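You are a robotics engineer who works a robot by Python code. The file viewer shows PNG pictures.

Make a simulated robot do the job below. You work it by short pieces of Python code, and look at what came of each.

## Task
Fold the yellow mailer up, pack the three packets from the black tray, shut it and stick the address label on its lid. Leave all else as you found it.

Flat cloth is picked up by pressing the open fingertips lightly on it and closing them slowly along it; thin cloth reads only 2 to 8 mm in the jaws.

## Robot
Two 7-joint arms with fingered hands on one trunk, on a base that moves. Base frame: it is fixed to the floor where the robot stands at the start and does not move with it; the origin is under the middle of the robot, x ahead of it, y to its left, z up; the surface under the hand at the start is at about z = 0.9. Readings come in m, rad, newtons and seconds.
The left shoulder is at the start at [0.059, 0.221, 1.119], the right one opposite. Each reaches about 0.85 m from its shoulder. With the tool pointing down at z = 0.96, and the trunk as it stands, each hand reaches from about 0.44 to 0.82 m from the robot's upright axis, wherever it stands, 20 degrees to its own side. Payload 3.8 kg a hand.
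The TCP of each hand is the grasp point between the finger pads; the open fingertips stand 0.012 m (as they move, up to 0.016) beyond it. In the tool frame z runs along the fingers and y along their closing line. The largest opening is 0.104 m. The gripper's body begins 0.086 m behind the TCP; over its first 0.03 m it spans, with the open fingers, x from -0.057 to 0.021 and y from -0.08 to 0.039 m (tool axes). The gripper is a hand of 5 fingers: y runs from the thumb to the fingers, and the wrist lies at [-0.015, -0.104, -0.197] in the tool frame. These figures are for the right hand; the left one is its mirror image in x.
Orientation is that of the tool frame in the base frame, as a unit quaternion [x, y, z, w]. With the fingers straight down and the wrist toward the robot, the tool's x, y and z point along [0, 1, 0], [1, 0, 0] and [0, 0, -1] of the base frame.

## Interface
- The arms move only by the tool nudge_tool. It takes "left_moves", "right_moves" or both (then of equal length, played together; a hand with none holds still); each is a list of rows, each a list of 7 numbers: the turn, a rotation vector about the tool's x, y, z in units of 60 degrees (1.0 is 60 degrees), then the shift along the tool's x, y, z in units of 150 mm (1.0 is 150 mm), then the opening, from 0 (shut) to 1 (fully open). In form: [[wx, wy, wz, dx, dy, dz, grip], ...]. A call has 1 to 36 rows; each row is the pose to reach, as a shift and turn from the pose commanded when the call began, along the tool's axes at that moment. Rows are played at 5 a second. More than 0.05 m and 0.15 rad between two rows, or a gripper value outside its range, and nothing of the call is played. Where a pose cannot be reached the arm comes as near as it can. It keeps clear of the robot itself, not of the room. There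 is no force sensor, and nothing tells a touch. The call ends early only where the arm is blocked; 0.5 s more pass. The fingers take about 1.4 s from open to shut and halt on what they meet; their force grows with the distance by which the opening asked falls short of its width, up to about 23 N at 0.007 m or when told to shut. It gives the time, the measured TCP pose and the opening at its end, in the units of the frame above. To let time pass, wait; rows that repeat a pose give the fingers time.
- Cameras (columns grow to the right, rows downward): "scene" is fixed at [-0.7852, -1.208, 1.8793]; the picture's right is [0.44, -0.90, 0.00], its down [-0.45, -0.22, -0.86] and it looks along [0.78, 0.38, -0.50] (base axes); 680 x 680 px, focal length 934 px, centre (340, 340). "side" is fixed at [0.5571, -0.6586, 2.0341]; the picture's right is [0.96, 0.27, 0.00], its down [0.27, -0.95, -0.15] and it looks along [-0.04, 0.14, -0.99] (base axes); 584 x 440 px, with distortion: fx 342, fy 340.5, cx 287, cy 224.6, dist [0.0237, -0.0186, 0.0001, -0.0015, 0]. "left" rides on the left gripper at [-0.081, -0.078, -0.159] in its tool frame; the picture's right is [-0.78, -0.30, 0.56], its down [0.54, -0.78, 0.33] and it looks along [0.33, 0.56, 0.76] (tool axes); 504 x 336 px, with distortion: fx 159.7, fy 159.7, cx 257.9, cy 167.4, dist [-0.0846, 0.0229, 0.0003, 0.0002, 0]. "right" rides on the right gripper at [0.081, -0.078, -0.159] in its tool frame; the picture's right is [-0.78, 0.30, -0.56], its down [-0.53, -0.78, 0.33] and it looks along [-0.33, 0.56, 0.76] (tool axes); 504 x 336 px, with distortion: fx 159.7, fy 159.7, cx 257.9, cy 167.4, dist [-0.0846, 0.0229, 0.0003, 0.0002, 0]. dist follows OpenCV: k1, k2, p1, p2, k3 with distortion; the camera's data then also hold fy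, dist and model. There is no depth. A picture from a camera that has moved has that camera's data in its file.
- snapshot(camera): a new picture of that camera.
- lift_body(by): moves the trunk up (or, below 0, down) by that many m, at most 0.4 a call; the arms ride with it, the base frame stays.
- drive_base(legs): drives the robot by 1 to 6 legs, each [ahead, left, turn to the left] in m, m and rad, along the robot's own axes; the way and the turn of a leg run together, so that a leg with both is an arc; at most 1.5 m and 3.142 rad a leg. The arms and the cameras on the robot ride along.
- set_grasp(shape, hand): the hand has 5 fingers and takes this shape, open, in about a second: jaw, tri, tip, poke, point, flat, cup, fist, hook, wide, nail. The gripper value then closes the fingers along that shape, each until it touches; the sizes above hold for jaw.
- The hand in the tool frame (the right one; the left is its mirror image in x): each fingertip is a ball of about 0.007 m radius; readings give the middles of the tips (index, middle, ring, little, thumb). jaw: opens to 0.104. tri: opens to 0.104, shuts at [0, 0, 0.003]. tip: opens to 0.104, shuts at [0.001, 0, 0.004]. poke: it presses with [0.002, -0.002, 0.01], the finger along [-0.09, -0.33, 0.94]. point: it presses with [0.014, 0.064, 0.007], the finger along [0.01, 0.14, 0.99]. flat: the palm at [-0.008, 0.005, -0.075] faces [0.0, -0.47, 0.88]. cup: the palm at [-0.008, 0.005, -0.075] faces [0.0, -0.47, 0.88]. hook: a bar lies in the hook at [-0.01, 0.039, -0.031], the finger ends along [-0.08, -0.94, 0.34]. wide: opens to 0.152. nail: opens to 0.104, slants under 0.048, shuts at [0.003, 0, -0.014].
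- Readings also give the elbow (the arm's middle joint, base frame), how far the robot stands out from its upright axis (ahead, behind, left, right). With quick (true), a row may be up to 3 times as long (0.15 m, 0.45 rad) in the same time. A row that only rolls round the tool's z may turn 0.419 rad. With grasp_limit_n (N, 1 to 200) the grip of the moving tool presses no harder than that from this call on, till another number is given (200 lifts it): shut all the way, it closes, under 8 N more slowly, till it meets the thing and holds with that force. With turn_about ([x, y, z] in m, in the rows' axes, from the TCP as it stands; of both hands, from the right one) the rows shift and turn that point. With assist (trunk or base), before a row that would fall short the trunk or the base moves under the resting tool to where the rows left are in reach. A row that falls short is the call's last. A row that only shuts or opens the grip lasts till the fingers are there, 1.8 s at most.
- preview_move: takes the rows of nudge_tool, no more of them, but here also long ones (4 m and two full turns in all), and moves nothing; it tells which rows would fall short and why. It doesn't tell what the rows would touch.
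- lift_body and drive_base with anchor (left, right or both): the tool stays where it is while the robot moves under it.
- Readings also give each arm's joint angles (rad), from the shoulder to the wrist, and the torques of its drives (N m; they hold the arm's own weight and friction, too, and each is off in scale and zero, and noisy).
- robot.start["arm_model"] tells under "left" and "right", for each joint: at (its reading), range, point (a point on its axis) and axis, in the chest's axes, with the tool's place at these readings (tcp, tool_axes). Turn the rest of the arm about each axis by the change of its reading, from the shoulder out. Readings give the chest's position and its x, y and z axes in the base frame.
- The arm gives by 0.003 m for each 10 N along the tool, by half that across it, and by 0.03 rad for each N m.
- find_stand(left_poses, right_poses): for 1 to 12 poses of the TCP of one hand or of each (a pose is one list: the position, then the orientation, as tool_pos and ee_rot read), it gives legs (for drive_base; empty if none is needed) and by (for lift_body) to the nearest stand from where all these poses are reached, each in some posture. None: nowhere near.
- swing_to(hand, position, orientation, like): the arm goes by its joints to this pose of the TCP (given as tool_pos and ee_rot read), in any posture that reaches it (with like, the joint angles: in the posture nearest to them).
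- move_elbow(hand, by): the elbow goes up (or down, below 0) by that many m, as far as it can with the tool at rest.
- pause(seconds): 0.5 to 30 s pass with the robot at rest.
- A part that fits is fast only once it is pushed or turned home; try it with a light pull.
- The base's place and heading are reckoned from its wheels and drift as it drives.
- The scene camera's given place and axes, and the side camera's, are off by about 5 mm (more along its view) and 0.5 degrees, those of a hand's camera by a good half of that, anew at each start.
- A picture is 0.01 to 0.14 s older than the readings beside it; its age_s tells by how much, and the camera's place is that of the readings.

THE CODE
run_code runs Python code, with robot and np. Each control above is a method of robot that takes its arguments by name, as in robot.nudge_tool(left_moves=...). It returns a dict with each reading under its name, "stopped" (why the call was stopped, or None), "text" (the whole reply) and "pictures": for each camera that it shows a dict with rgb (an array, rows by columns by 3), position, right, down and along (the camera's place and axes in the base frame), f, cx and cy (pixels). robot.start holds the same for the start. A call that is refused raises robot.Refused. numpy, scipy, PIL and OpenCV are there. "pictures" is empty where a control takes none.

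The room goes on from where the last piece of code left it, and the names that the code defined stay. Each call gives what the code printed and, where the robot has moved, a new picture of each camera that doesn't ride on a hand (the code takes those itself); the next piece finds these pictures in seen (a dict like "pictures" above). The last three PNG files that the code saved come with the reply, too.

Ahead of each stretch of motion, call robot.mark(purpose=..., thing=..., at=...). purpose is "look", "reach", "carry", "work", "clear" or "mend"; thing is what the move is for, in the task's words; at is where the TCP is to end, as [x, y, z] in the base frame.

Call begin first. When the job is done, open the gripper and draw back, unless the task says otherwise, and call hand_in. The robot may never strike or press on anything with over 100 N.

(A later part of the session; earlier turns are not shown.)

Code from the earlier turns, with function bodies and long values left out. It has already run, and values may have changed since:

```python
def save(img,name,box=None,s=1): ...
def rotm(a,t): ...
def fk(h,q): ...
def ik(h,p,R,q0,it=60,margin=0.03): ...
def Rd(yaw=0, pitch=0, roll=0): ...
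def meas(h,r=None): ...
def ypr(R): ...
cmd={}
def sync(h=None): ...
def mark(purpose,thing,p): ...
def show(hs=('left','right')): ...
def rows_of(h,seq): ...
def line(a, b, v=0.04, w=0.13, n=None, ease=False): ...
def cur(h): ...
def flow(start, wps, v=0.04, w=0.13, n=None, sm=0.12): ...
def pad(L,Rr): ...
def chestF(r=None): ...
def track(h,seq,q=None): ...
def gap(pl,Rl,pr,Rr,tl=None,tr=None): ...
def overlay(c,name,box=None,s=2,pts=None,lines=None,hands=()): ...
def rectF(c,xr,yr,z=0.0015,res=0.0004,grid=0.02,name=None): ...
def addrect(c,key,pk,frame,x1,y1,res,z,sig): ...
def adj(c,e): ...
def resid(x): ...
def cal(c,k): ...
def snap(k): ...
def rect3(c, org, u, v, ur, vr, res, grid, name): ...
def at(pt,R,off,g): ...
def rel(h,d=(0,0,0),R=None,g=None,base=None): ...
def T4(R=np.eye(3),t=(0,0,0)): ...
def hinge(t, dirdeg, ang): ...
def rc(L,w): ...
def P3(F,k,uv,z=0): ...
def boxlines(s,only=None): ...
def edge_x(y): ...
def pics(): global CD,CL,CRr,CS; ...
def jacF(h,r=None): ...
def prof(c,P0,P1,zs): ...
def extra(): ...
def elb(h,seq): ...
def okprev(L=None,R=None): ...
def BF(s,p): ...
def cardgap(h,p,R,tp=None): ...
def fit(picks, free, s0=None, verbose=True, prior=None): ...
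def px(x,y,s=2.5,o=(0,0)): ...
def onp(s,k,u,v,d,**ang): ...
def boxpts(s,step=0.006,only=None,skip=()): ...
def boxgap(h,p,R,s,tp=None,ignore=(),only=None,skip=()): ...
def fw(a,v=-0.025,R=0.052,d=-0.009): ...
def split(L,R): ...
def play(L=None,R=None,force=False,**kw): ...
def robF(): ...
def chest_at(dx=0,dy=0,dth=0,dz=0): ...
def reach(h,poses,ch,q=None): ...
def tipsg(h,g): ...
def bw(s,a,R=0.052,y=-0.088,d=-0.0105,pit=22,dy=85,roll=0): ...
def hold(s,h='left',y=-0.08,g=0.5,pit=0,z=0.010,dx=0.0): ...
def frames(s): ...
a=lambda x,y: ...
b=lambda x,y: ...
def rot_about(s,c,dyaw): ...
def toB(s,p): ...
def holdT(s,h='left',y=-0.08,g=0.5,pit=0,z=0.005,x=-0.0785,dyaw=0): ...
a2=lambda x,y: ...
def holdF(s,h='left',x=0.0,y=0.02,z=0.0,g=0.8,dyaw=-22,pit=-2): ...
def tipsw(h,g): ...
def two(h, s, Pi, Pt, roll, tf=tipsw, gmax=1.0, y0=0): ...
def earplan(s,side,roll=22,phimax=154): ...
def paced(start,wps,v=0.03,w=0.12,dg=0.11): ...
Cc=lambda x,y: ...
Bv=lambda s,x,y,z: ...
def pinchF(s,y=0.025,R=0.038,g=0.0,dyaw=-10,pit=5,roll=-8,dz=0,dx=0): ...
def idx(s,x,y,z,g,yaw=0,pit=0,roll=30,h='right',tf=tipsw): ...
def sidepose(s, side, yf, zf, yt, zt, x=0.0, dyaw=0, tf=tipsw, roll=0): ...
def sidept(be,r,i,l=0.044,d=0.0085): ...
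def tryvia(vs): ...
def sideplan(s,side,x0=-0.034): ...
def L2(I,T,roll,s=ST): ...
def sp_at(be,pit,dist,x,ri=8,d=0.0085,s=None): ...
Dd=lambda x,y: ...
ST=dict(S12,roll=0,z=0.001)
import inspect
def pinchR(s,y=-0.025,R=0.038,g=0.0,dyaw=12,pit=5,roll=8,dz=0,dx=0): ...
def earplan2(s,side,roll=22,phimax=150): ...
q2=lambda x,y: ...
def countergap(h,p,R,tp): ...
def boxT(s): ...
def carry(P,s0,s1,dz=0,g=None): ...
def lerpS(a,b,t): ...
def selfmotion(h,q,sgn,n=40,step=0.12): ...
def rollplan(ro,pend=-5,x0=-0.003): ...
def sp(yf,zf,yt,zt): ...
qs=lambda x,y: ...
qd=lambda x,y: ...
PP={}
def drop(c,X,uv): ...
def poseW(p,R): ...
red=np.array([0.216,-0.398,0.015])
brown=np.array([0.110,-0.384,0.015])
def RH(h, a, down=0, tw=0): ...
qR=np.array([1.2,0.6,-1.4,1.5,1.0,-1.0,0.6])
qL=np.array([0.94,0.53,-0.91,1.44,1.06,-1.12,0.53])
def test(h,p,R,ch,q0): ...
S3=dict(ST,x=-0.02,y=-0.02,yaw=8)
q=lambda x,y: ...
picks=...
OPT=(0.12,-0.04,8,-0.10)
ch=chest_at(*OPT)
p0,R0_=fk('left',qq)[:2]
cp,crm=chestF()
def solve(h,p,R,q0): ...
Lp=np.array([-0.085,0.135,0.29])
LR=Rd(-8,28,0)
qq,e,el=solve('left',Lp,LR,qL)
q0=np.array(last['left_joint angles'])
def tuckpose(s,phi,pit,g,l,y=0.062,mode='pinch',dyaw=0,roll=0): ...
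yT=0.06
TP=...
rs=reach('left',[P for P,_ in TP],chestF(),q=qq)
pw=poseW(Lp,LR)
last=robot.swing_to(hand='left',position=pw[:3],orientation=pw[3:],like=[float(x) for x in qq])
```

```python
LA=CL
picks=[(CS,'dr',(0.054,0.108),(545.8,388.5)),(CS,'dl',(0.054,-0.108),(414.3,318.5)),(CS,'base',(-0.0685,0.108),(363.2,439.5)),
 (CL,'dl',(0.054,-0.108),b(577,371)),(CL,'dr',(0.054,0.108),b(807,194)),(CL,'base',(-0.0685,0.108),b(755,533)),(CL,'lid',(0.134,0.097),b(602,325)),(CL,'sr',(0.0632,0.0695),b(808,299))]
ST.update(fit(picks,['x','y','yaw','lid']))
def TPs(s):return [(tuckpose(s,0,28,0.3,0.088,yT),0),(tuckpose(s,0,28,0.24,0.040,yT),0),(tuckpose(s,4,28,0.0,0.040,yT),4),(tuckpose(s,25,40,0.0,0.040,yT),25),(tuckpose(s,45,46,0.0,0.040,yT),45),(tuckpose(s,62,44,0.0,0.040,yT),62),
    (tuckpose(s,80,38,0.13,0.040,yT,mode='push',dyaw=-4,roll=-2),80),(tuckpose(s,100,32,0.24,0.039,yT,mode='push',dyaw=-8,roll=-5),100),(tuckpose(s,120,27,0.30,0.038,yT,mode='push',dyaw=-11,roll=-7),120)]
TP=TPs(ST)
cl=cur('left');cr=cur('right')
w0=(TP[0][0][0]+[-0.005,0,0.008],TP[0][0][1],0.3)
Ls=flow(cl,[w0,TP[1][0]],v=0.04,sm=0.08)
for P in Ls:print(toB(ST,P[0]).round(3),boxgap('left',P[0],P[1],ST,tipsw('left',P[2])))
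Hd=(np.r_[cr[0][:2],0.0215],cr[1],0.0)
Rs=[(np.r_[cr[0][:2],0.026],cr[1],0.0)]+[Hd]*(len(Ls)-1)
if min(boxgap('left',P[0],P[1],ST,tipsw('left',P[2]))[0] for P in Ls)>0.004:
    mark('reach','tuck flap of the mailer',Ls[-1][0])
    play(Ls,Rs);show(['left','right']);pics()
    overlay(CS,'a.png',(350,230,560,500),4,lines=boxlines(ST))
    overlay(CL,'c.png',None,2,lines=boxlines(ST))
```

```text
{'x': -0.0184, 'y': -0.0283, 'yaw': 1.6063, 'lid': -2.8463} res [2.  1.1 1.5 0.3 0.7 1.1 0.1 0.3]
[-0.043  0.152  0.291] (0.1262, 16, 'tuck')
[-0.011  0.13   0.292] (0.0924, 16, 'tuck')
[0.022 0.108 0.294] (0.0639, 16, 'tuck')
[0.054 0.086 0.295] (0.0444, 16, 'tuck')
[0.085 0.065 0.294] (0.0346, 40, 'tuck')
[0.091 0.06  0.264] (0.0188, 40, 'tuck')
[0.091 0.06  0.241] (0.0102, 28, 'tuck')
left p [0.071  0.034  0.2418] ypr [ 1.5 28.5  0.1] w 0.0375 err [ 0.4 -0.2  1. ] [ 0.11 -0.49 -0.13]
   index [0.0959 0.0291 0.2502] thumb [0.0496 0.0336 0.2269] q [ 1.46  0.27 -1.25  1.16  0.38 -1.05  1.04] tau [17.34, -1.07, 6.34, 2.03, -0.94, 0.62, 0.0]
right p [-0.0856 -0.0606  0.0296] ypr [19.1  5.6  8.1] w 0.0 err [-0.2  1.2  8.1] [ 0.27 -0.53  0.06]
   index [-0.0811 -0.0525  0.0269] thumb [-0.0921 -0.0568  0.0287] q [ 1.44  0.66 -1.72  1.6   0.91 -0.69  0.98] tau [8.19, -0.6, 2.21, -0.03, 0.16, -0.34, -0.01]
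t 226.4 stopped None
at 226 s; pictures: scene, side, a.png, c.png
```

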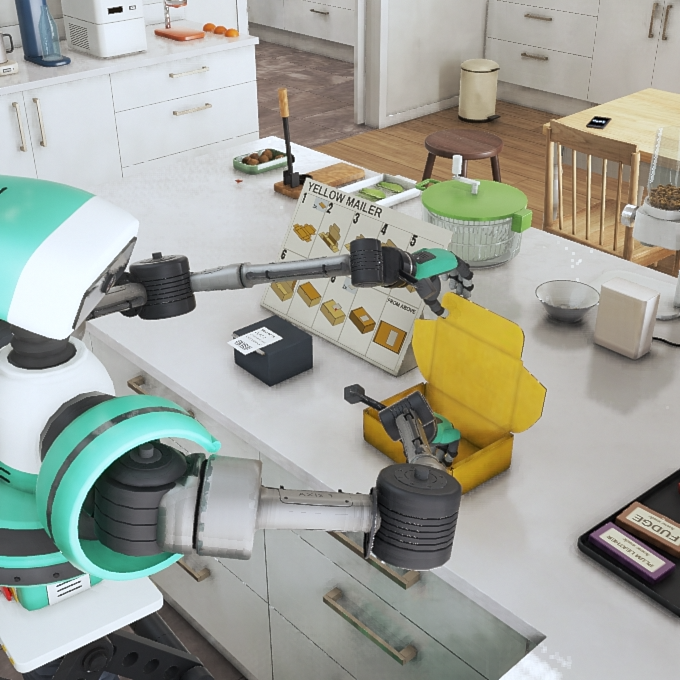

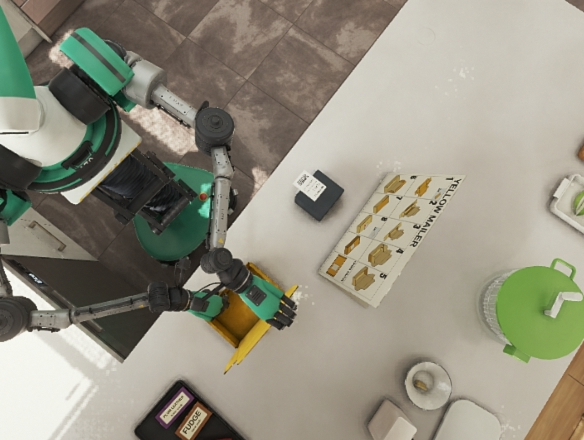

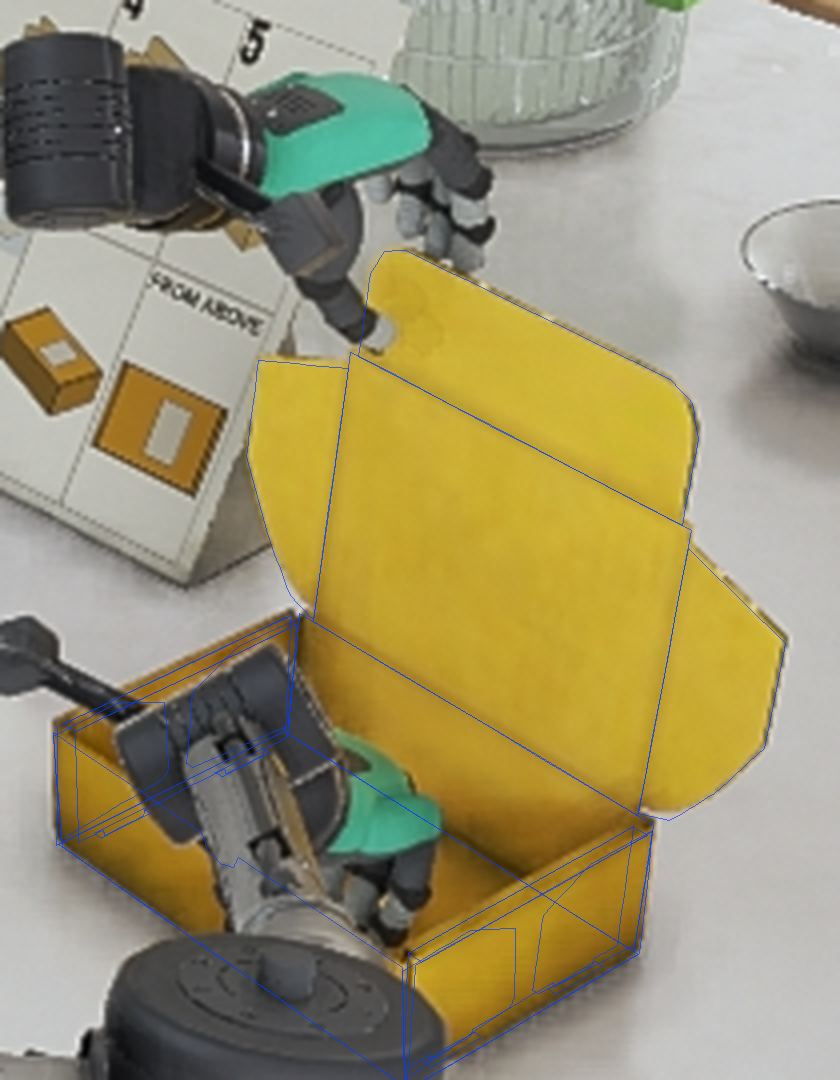

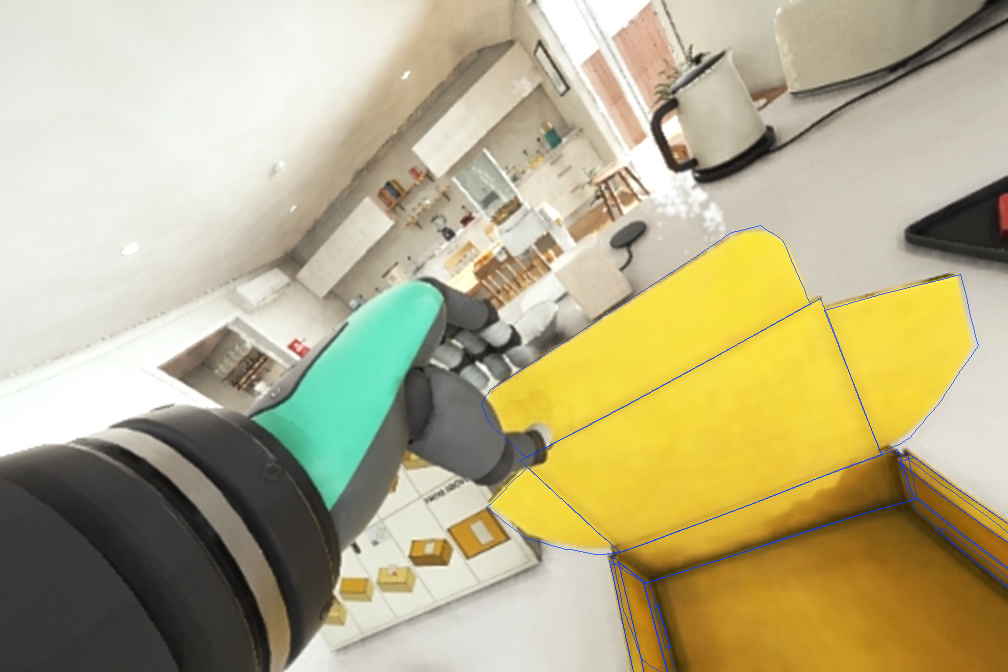

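```python
cl=cur('left')
Ls=[(cl[0],cl[1],0.0)]+paced((cl[0],cl[1],0.0),[TP[3][0],TP[4][0]],v=0.009,w=0.08)
print(len(Ls))
mark('work','crease the tuck flap of the mailer',Ls[-1][0])
play(L=Ls);show(['left','right']);pics()
S1=dict(ST,tuck=45)
overlay(CS,'a.png',(350,230,560,500),4,lines=boxlines(S1))
overlay(CL,'c.png',None,2,lines=boxlines(S1))
```

```text
6
left p [0.0394 0.0336 0.2377] ypr [ 1.5 46.   0.1] w 0.0 err [-0.9  0.3  6. ] [ 0.1  -0.01 -0.1 ]
   index [0.0454 0.0291 0.2378] thumb [0.0348 0.0337 0.2296] q [ 1.33  0.41 -1.33  1.49 -0.08 -1.07  1.39] tau [10.98, 0.58, 3.91, 1.26, 0.22, -0.19, -0.03]
right p [-0.0858 -0.0609  0.0295] ypr [18.9  5.5  8.2] w 0.0 err [-0.4  0.9  8. ] [ 0.32 -0.4  -0.18]
   index [-0.0818 -0.0501  0.0275] thumb [-0.0952 -0.0572  0.0277] q [ 1.44  0.66 -1.72  1.59  0.9  -0.68  0.98] tau [7.54, -1.38, 2.66, 1.39, 0.48, -0.09, -0.02]
t 229.6 stopped None
at 230 s; pictures: scene, side, a.png, c.png
```

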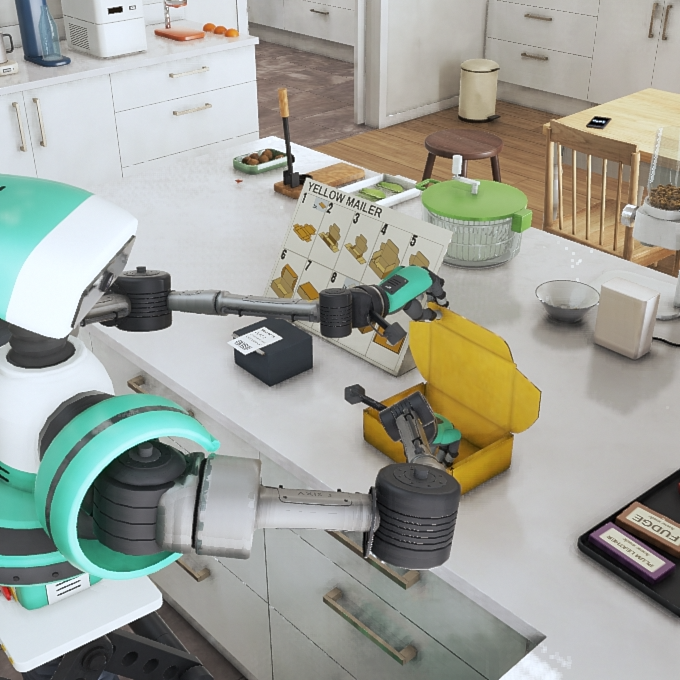

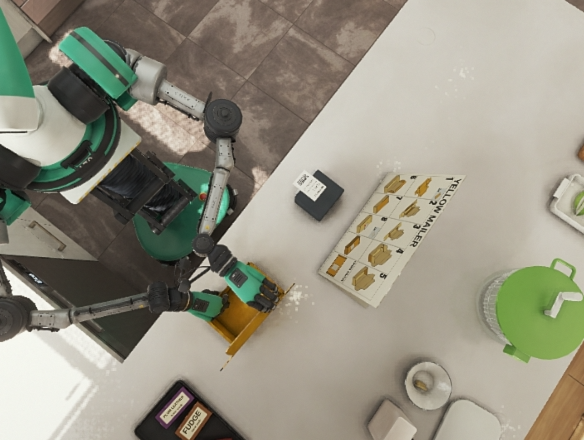

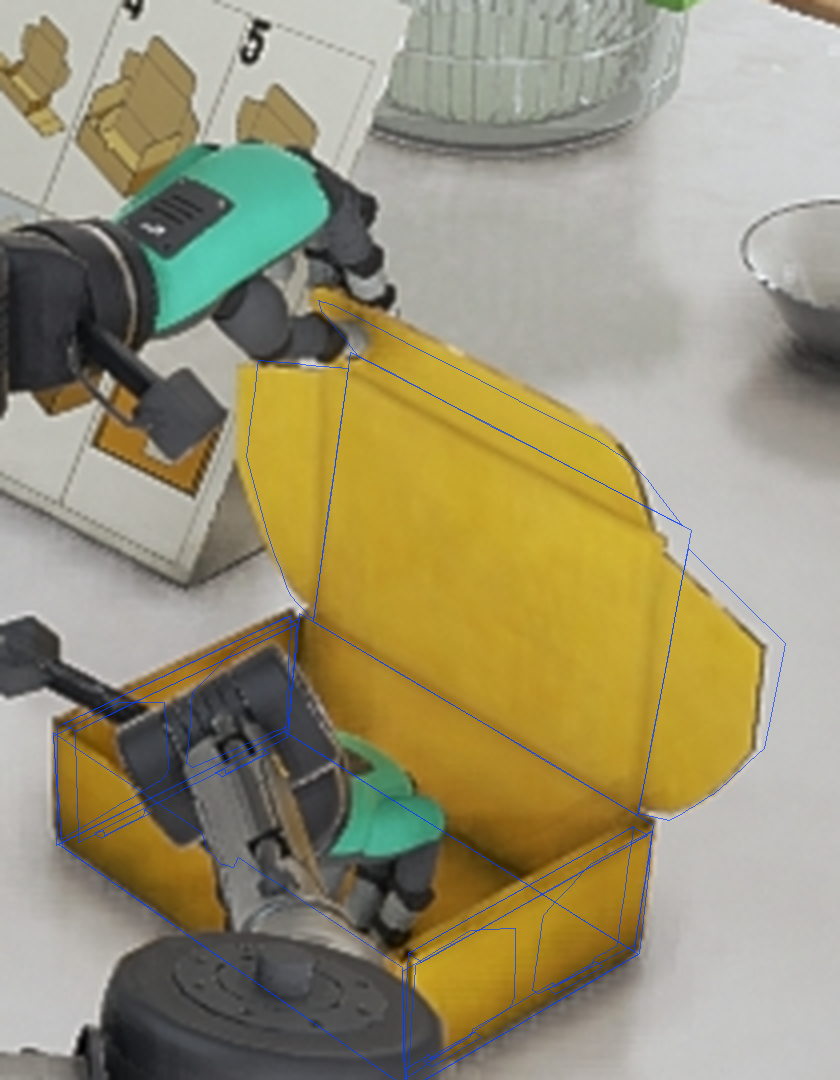

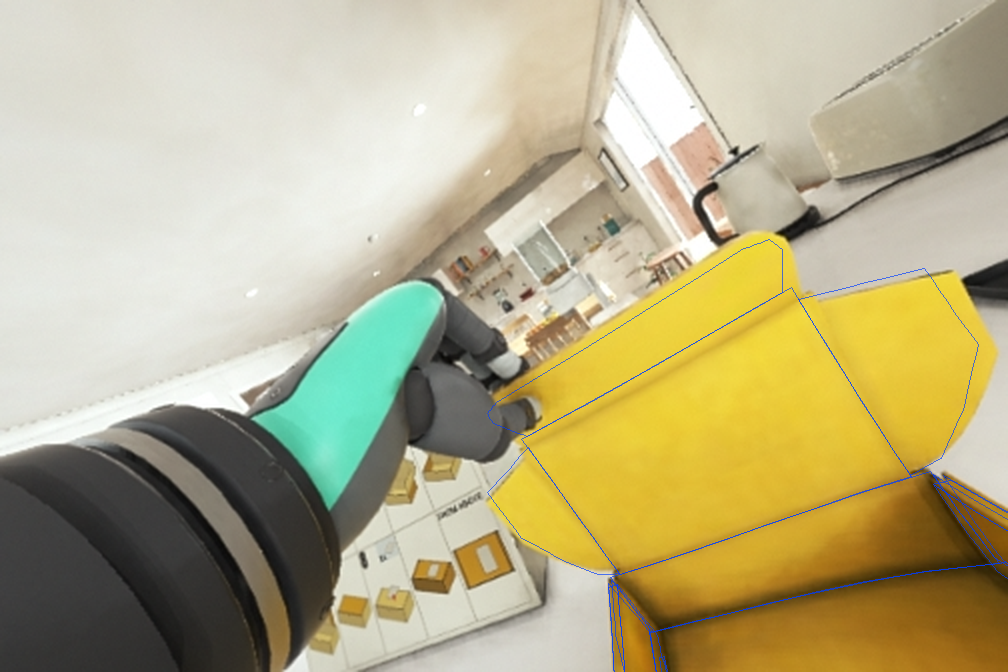

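```python
W=[tuckpose(ST,62,47,0.0,0.040,yT),tuckpose(ST,80,44,0.0,0.040,yT),tuckpose(ST,94,38,0.14,0.040,yT,mode='push',dyaw=-4,roll=-2),tuckpose(ST,108,32,0.25,0.039,yT,mode='push',dyaw=-8,roll=-5),tuckpose(ST,122,27,0.30,0.038,yT,mode='push',dyaw=-11,roll=-7)]
Ls=paced(cur('left'),W,v=0.011,w=0.09,dg=0.11)
print(len(Ls),[gap(P[0],P[1],*meas('right'),tipsw('left',P[2]))[0] for P in Ls])
mark('work','crease the tuck flap of the mailer',Ls[-1][0])
play(L=Ls);show(['left','right']);pics()
S1=dict(ST,tuck=122)
overlay(CS,'a.png',(350,230,560,500),4,lines=boxlines(S1))
overlay(CL,'c.png',None,2,lines=boxlines(S1))
overlay(CRr,'b.png',None,2,lines=boxlines(S1))
```

```text
8 [0.0426, 0.0398, 0.0397, 0.0412, 0.0455, 0.0506, 0.0564, 0.0624]
left p [-0.0004  0.0398  0.1841] ypr [-9.3 27.5 -6.7] w 0.0477 err [0.2 2.1 2.4] [ 0.25 -0.54  0.15]
   index [0.0261 0.03   0.1943] thumb [-0.0265  0.0421  0.1667] q [ 1.32  0.57 -1.29  1.59  0.43 -0.92  1.15] tau [13.1, -0.13, 5.87, 2.11, -0.03, 0.49, 0.1]
right p [-0.0841 -0.062   0.0285] ypr [18.8  5.4  8.2] w 0.0 err [ 1.3 -0.3  7. ] [ 0.36 -0.29 -0.24]
   index [-0.0823 -0.0489  0.0272] thumb [-0.0925 -0.0572  0.0262] q [ 1.44  0.66 -1.72  1.59  0.91 -0.68  0.98] tau [7.96, -2.12, 2.47, 1.97, 0.51, -0.05, -0.1]
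t 231.7 stopped None
at 232 s; pictures: scene, side, a.png, c.png, b.png
```

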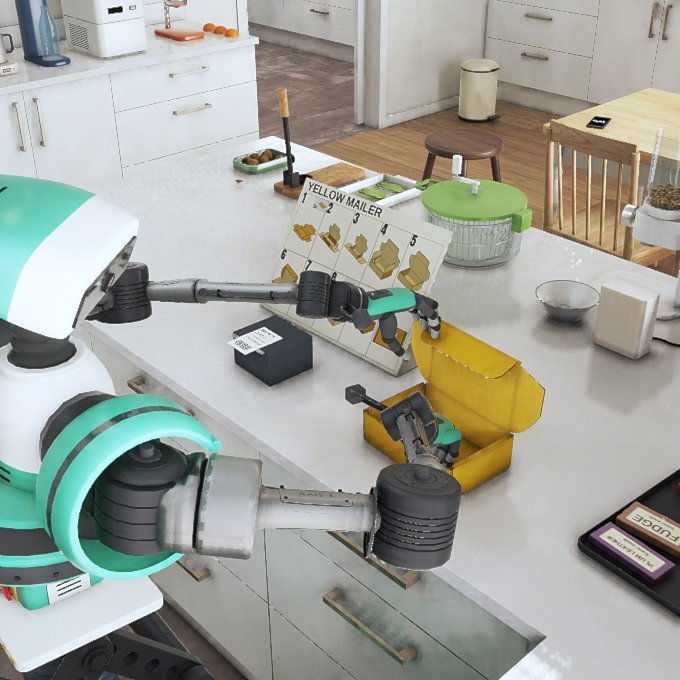

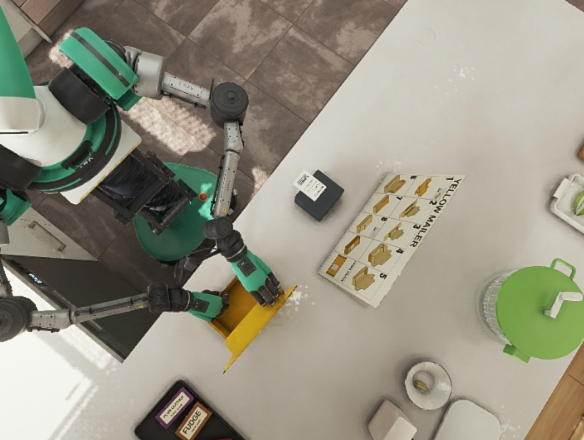

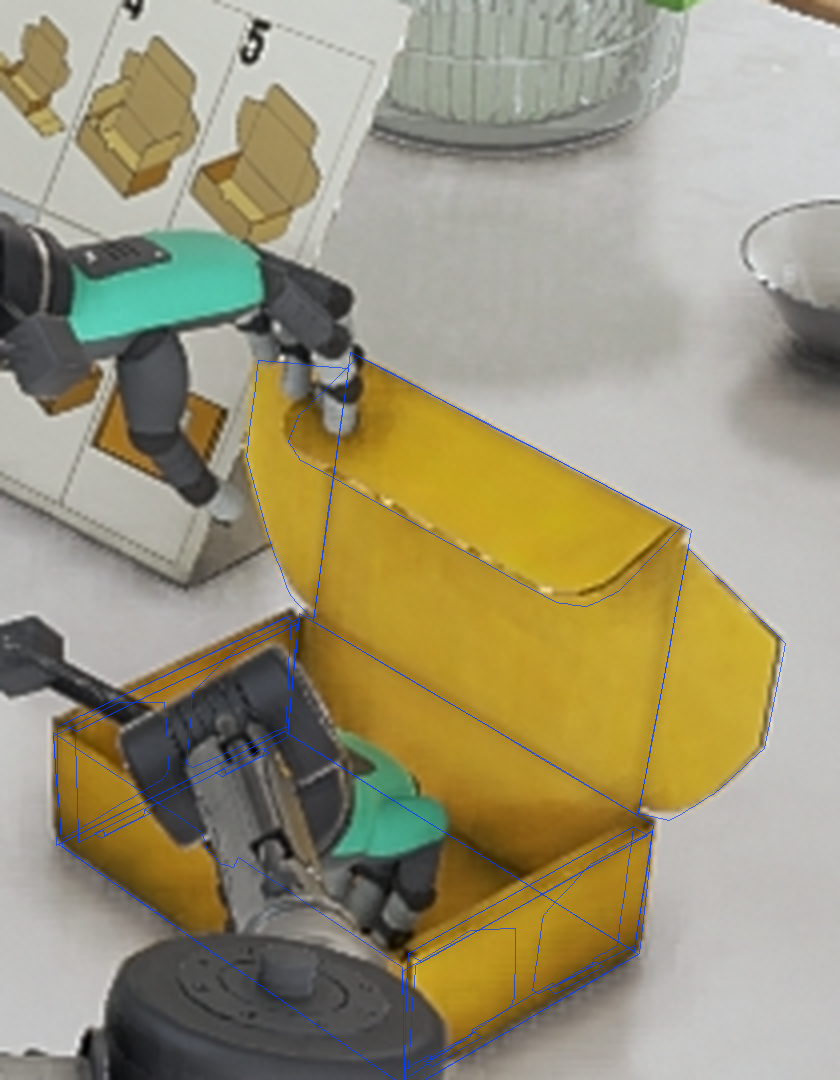

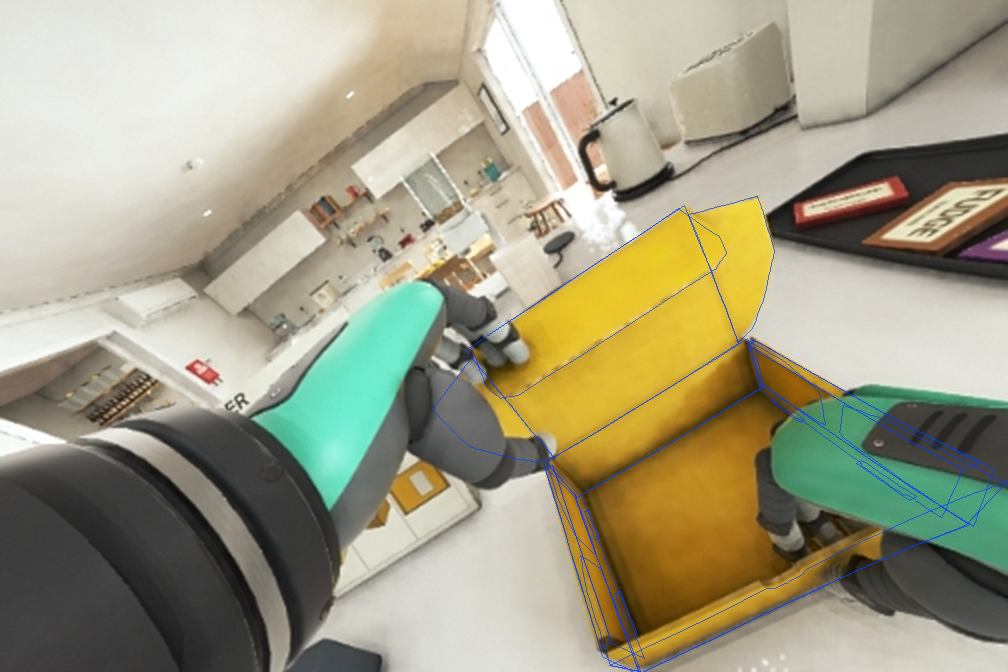

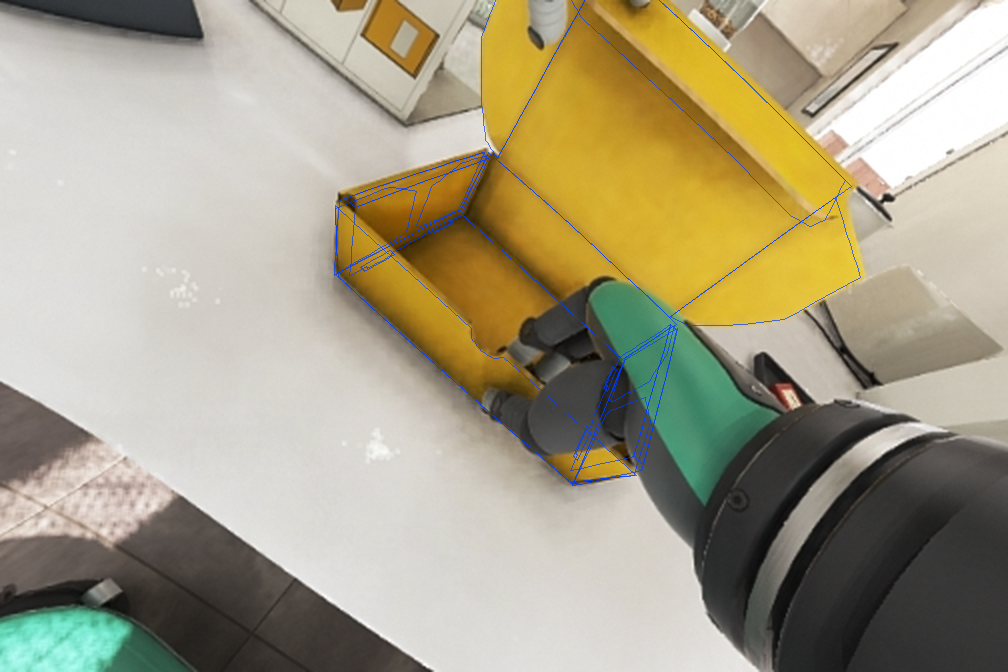

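```python
LB=CL
OPT=(0.12,-0.04,8,-0.10)
rx,ry,rh=robF()
def predrive(P,opt=OPT):
    Rz=rotm([0,0,1],-np.radians(opt[2]));a0=np.array([rx,ry,0]);a1=a0+[opt[0],opt[1],0]
    return(a0+Rz@(P[0]-a1)-[0,0,opt[3]],Rz@P[1],P[2])
ST.update(tuck=60)
LS=(BF(ST,(0.045,0.22,0.165)),RH('left',ST['yaw']-60,0),0.3)
RS=(np.array([0.06,-0.375,0.11]),Rd(5,0,0),0.55)
LSp=predrive(LS);RSp=predrive(RS);print(LSp[0],RSp[0])
cl=cur('left');cr=cur('right')
rel_=[tuckpose(ST,100,27,0.3,0.040,yT,mode='push',dyaw=-11,roll=-7),tuckpose(ST,76,27,0.3,0.043,yT,mode='push',dyaw=-11,roll=-7),tuckpose(ST,50,27,0.3,0.05,yT,mode='push',dyaw=-12,roll=-8)]
up=(rel_[-1][0]+[-0.025,0.02,0.022],Rd(-12,28,-15),0.3)
Ls=rel_+flow(rel_[-1],[up,LSp],v=0.04,w=0.14,sm=0.08)
c0=(np.r_[cr[0][:2],0.027],cr[1],0.0)
r1=(cr[0]+[0,0,0.078],Rd(17,4,7),0.26)
Rs=[cr]*3+[(c0[0],c0[1],0.14),(c0[0],c0[1],0.26),(c0[0],c0[1],0.26)]+flow((c0[0],c0[1],0.26),[r1,(np.array([-0.10,-0.17,0.15]),Rd(8,2,3),0.35),RSp],v=0.045,w=0.14,sm=0.08)
Ls,Rs=pad(Ls,Rs)
for i,(A,B_) in enumerate(zip(Ls,Rs)):
    tl=tipsw('left',A[2]);tr=tipsw('right',B_[2])
    print(i,A[0].round(3),boxgap('left',A[0],A[1],ST,tl),B_[0].round(3),boxgap('right',B_[0],B_[1],ST,tr),gap(A[0],A[1],B_[0],B_[1],tl,tr))
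print(elb('left',Ls),elb('right',Rs),okprev(Ls,Rs))
```

```text
[-0.0725  0.1525  0.265 ] [-0.1123 -0.4153  0.21  ]
0 [-0.003  0.038  0.196] (-0.0034, 21, 'tuck') [-0.085 -0.062  0.022] (-0.004, 40, 'front') (0.0816, (3, 3))
1 [0.    0.038 0.213] (-0.0041, 28, 'tuck') [-0.085 -0.062  0.022] (-0.004, 40, 'front') (0.0983, (3, 3))
2 [0.009 0.038 0.233] (0.0079, 16, 'tuck') [-0.085 -0.062  0.022] (-0.004, 40, 'front') (0.1209, (3, 3))
3 [0.001 0.045 0.24 ] (0.0087, 22, 'tuck') [-0.085 -0.062  0.027] (0.0057, 40, 'front') (0.1254, (3, 3))
4 [-0.015  0.059  0.252] (0.0227, 22, 'tuck') [-0.085 -0.062  0.027] (0.0142, 40, 'front') (0.1391, (37, 3))
5 [-0.023  0.07   0.256] (0.0322, 22, 'tuck') [-0.085 -0.062  0.027] (0.0142, 40, 'front') (0.1427, (37, 3))
6 [-0.029  0.08   0.257] (0.0407, 22, 'tuck') [-0.085 -0.062  0.041] (0.0129, 40, 'front') (0.14, (38, 3))
7 [-0.035  0.09   0.258] (0.0504, 22, 'tuck') [-0.086 -0.063  0.077] (0.0123, 40, 'front') (0.1344, (38, 3))
8 [-0.041  0.1    0.259] (0.0607, 22, 'tuck') [-0.088 -0.082  0.107] (0.0367, 40, 'front') (0.1484, (38, 3))
9 [-0.047  0.11   0.26 ] (0.0713, 22, 'tuck') [-0.093 -0.119  0.126] (0.0485, 22, 'rr') (0.1794, (38, 3))
10 [-0.053  0.12   0.261] (0.0821, 22, 'tuck') [-0.098 -0.158  0.144] (0.0679, 16, 'rr') (0.2129, (39, 3))
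11 [-0.059  0.13   0.263] (0.0929, 22, 'tuck') [-0.101 -0.199  0.157] (0.0936, 16, 'rr') (0.25, (40, 3))
12 [-0.065  0.141  0.264] (0.1036, 22, 'tuck') [-0.104 -0.24   0.167] (0.1274, 16, 'rr') (0.2912, (40, 3))
13 [-0.071  0.149  0.265] (0.113, 22, 'tuck') [-0.106 -0.282  0.178] (0.153, 14, 'dr') (0.3335, (40, 3))
14 [-0.072  0.153  0.265] (0.1165, 22, 'tuck') [-0.108 -0.324  0.188] (0.1842, 14, 'dr') (0.3731, (40, 3))
15 [-0.072  0.153  0.265] (0.1165, 22, 'tuck') [-0.11  -0.366  0.198] (0.2197, 15, 'dr') (0.4109, (40, 3))
16 [-0.072  0.153  0.265] (0.1165, 22, 'tuck') [-0.112 -0.402  0.207] (0.252, 15, 'dr') (0.4433, (40, 3))
17 [-0.072  0.153  0.265] (0.1165, 22, 'tuck') [-0.112 -0.415  0.21 ] (0.2642, 15, 'dr') (0.4552, (40, 3))
('ikerr 0.0001', 'elbow', array([-0.531,  0.452,  0.206]), 'q4', np.float64(1.55), np.float64(1.91), 'q6', np.float64(-0.96)) ('ikerr 0.0001', 'elbow', array([-0.393, -0.38 ,  0.297]), 'q4', np.float64(1.58), np.float64(1.82), 'q6', np.float64(-1.1)) True
at 232 s; pictures: scene, side
```

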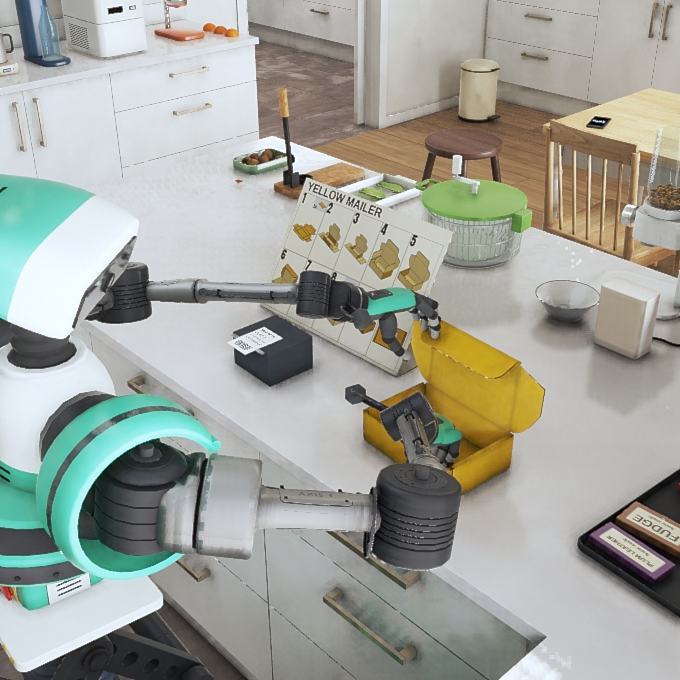

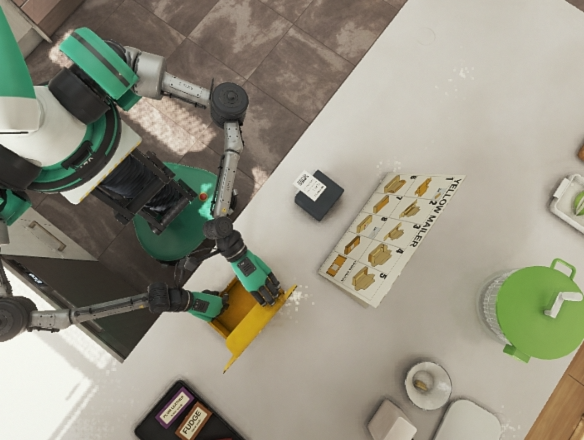

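```python
mark('clear','let go of the mailer and head for the packets',Rs[-1][0])
play(Ls,Rs);show(['left','right']);pics()
overlay(CS,'a.png',(340,270,560,510),4,lines=boxlines(ST))
overlay(CL,'c.png',None,2,lines=boxlines(ST))
save(CRr['rgb'],'b.png',None,2)
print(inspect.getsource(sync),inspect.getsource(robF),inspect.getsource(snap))
```

```text
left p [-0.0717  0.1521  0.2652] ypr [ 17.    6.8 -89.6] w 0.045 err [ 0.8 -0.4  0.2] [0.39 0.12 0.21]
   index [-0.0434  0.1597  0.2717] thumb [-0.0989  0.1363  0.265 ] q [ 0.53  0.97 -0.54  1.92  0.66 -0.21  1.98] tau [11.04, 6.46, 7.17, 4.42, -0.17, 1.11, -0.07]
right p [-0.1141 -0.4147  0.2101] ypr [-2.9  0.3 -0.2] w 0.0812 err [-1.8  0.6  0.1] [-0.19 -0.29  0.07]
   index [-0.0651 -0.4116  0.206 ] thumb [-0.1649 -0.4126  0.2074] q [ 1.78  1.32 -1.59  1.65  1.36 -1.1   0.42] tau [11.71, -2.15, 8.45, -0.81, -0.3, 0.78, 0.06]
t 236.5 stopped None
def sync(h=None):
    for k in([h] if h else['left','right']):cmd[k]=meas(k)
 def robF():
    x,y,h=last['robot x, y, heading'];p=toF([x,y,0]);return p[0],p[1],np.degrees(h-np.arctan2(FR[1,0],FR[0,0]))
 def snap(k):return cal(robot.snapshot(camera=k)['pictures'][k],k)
at 237 s; pictures: scene, side, a.png, c.png, b.png
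```

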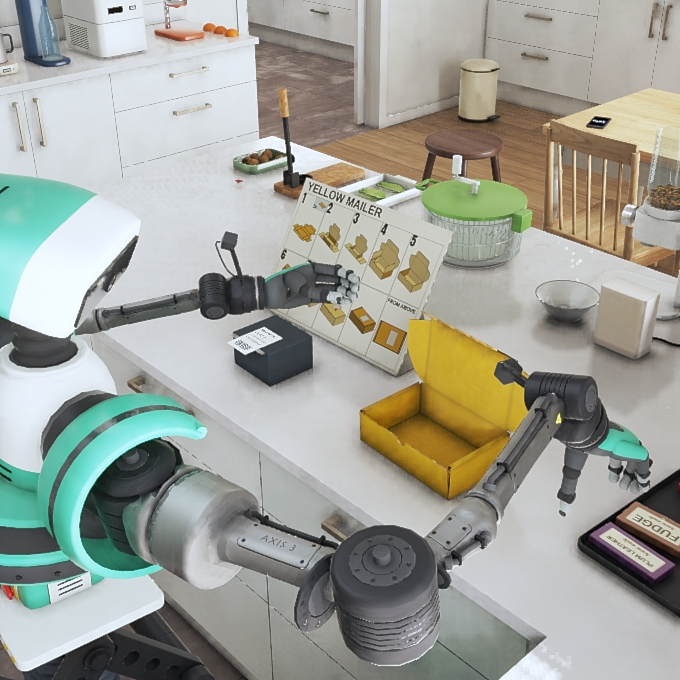

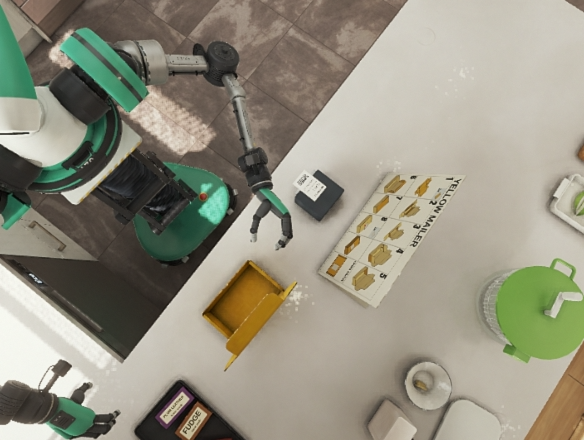

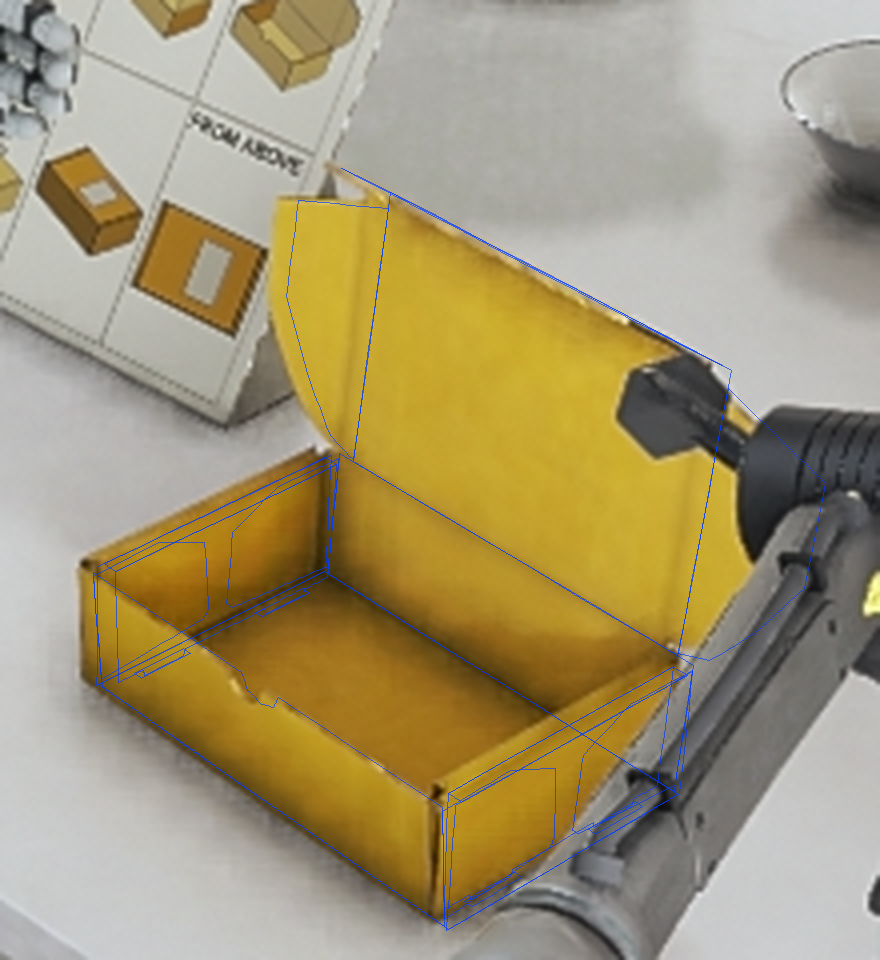

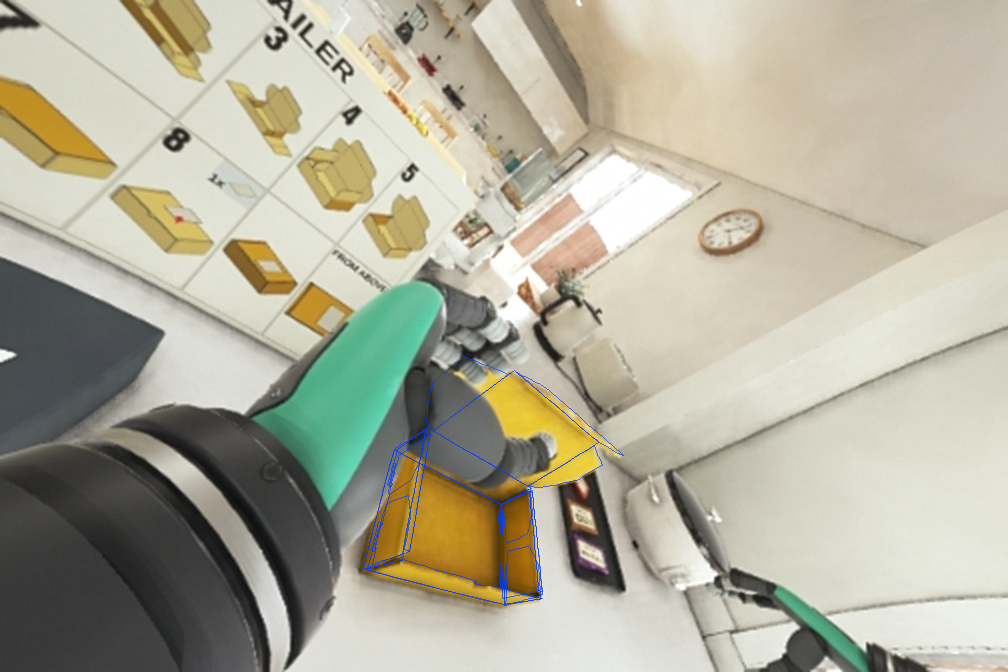

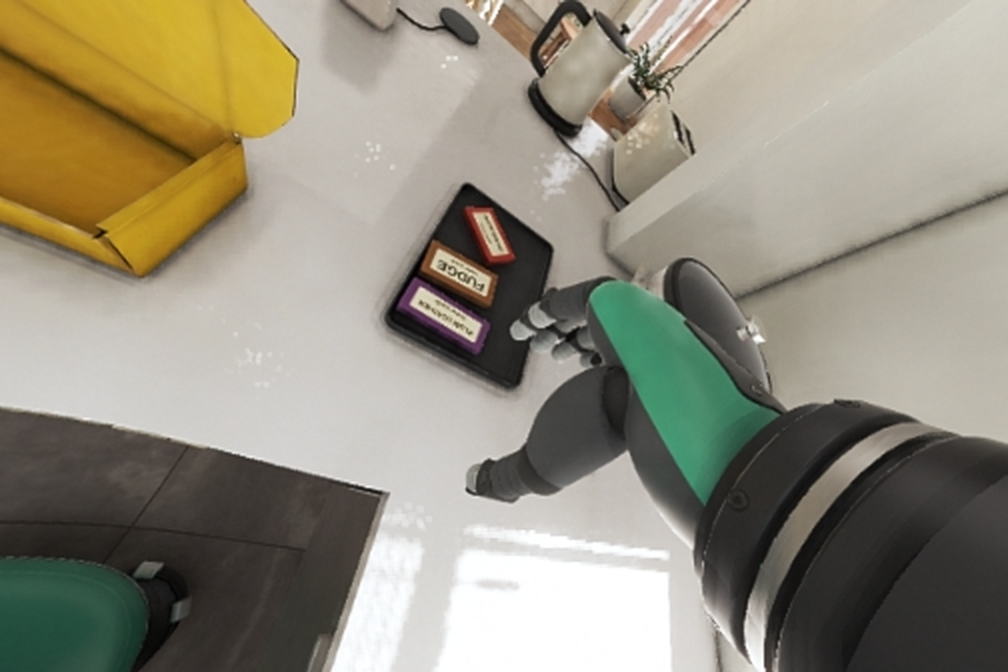

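```python
RA=CRr;LC=CL
mark('reach','packets in the black tray',RS[0])
last=robot.drive_base(legs=[[0.117,-0.048,0.14]]);print(last['stopped']);extra();sync()
print(robF(),meas('left')[0],meas('right')[0])
if not last['stopped']:
    last=robot.lift_body(by=-0.10);print(last['stopped']);extra();sync()
show(['left','right']);print(robF(),chestF()[0],last['trunk travel left (down, up)'],last['stands out'])
pics()
overlay(CL,'c.png',None,2,lines=boxlines(ST))
overlay(CRr,'b.png',None,2,lines=[[PP[k] for k in('pA','pB','pC','pD','pA')],[PP[k] for k in('bB','bA','bD')]]+boxlines(ST))
```

```text
None
(np.float64(-0.5381560342078393), np.float64(-0.04038109743821525), np.float64(8.065350555813655)) [0.0213 0.1918 0.2656] [ 0.0596 -0.3746  0.2098]
None
left p [0.0205 0.1908 0.1673] ypr [-61.   92.6 -89.7] w 0.045 err [0. 0. 0.] [0. 0. 0.]
   index [0.0475 0.2023 0.174 ] thumb [-0.0043  0.1714  0.167 ] q [ 0.38  0.77 -0.2   2.03  0.92 -0.4   1.53] tau [9.21, 5.67, 5.52, 5.0, -0.1, 1.24, -0.1]
right p [ 0.0567 -0.3758  0.1118] ypr [ 4.9 -0.1 -0.1] w 0.0812 err [0. 0. 0.] [0. 0. 0.]
   index [ 0.1048 -0.366   0.1074] thumb [ 0.0086 -0.3801  0.1093] q [ 1.19  1.35 -0.78  1.75  1.26 -1.26  0.4 ] tau [10.45, 4.85, 7.95, -0.16, -0.4, 0.88, 0.05]
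t 240.6 stopped None
(np.float64(-0.5382900689017817), np.float64(-0.040335989780109764), np.float64(8.065350555813655)) [-0.5277 -0.0418  0.2488] [-0.222, 0.235] [0.634, 0.364, 0.499, 0.568]
at 241 s; pictures: scene, side, c.png, b.png
```

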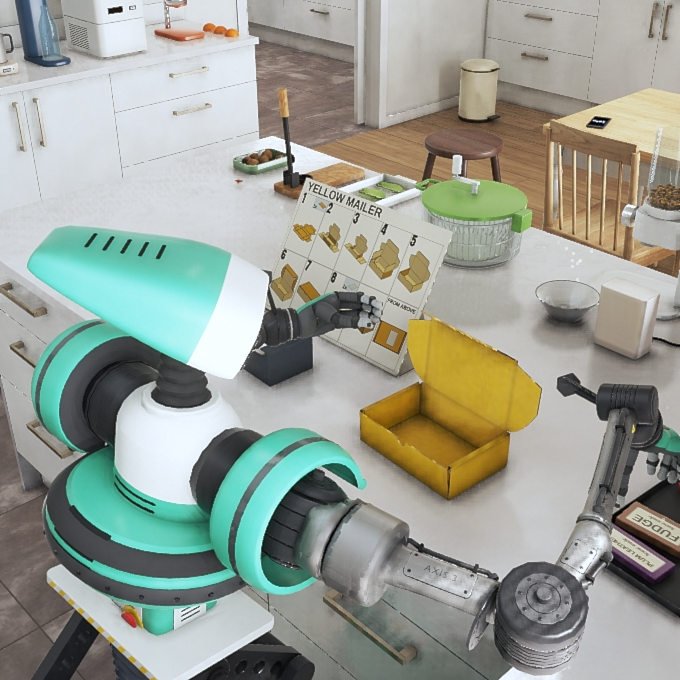

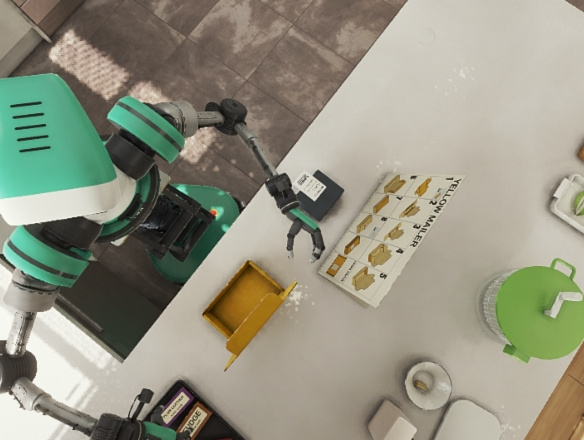

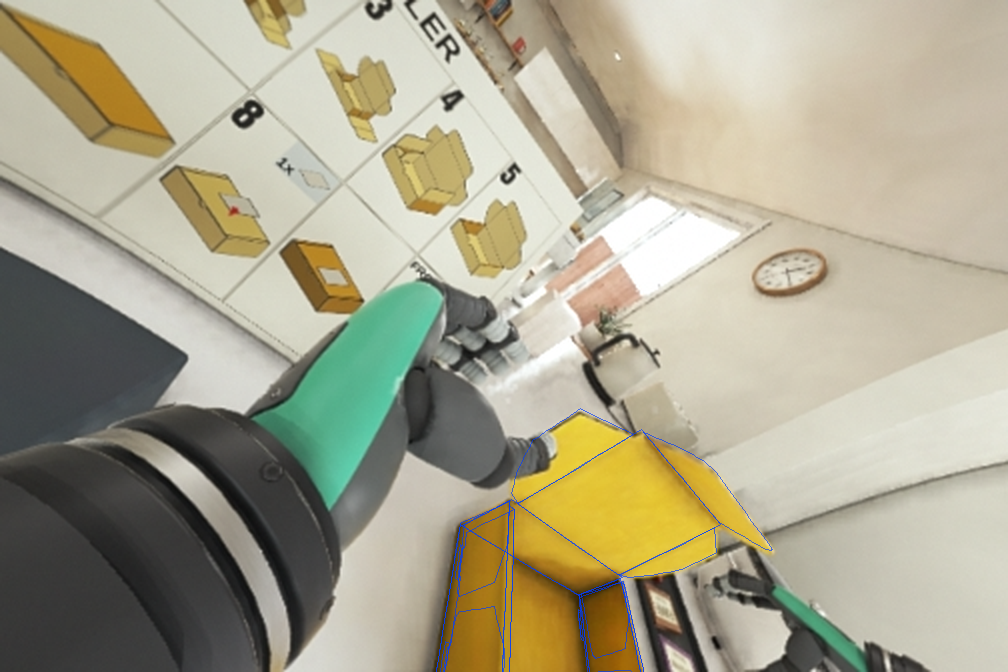

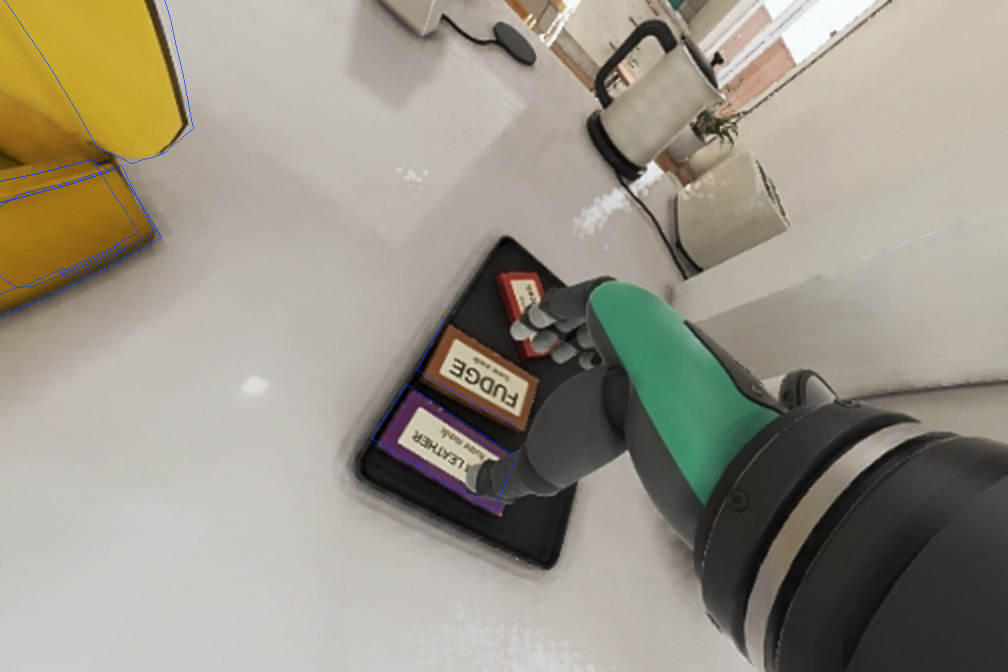

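```python
RB=CRr;LD=CL
save(CRr['rgb'],'a.png',(170,110,300,290),6)
save(RA['rgb'],'b.png',(185,85,285,200),9)
save(CS['rgb'],'c.png',(350,300,560,510),5)
```

```text
at 241 s; pictures: a.png, b.png, c.png
```

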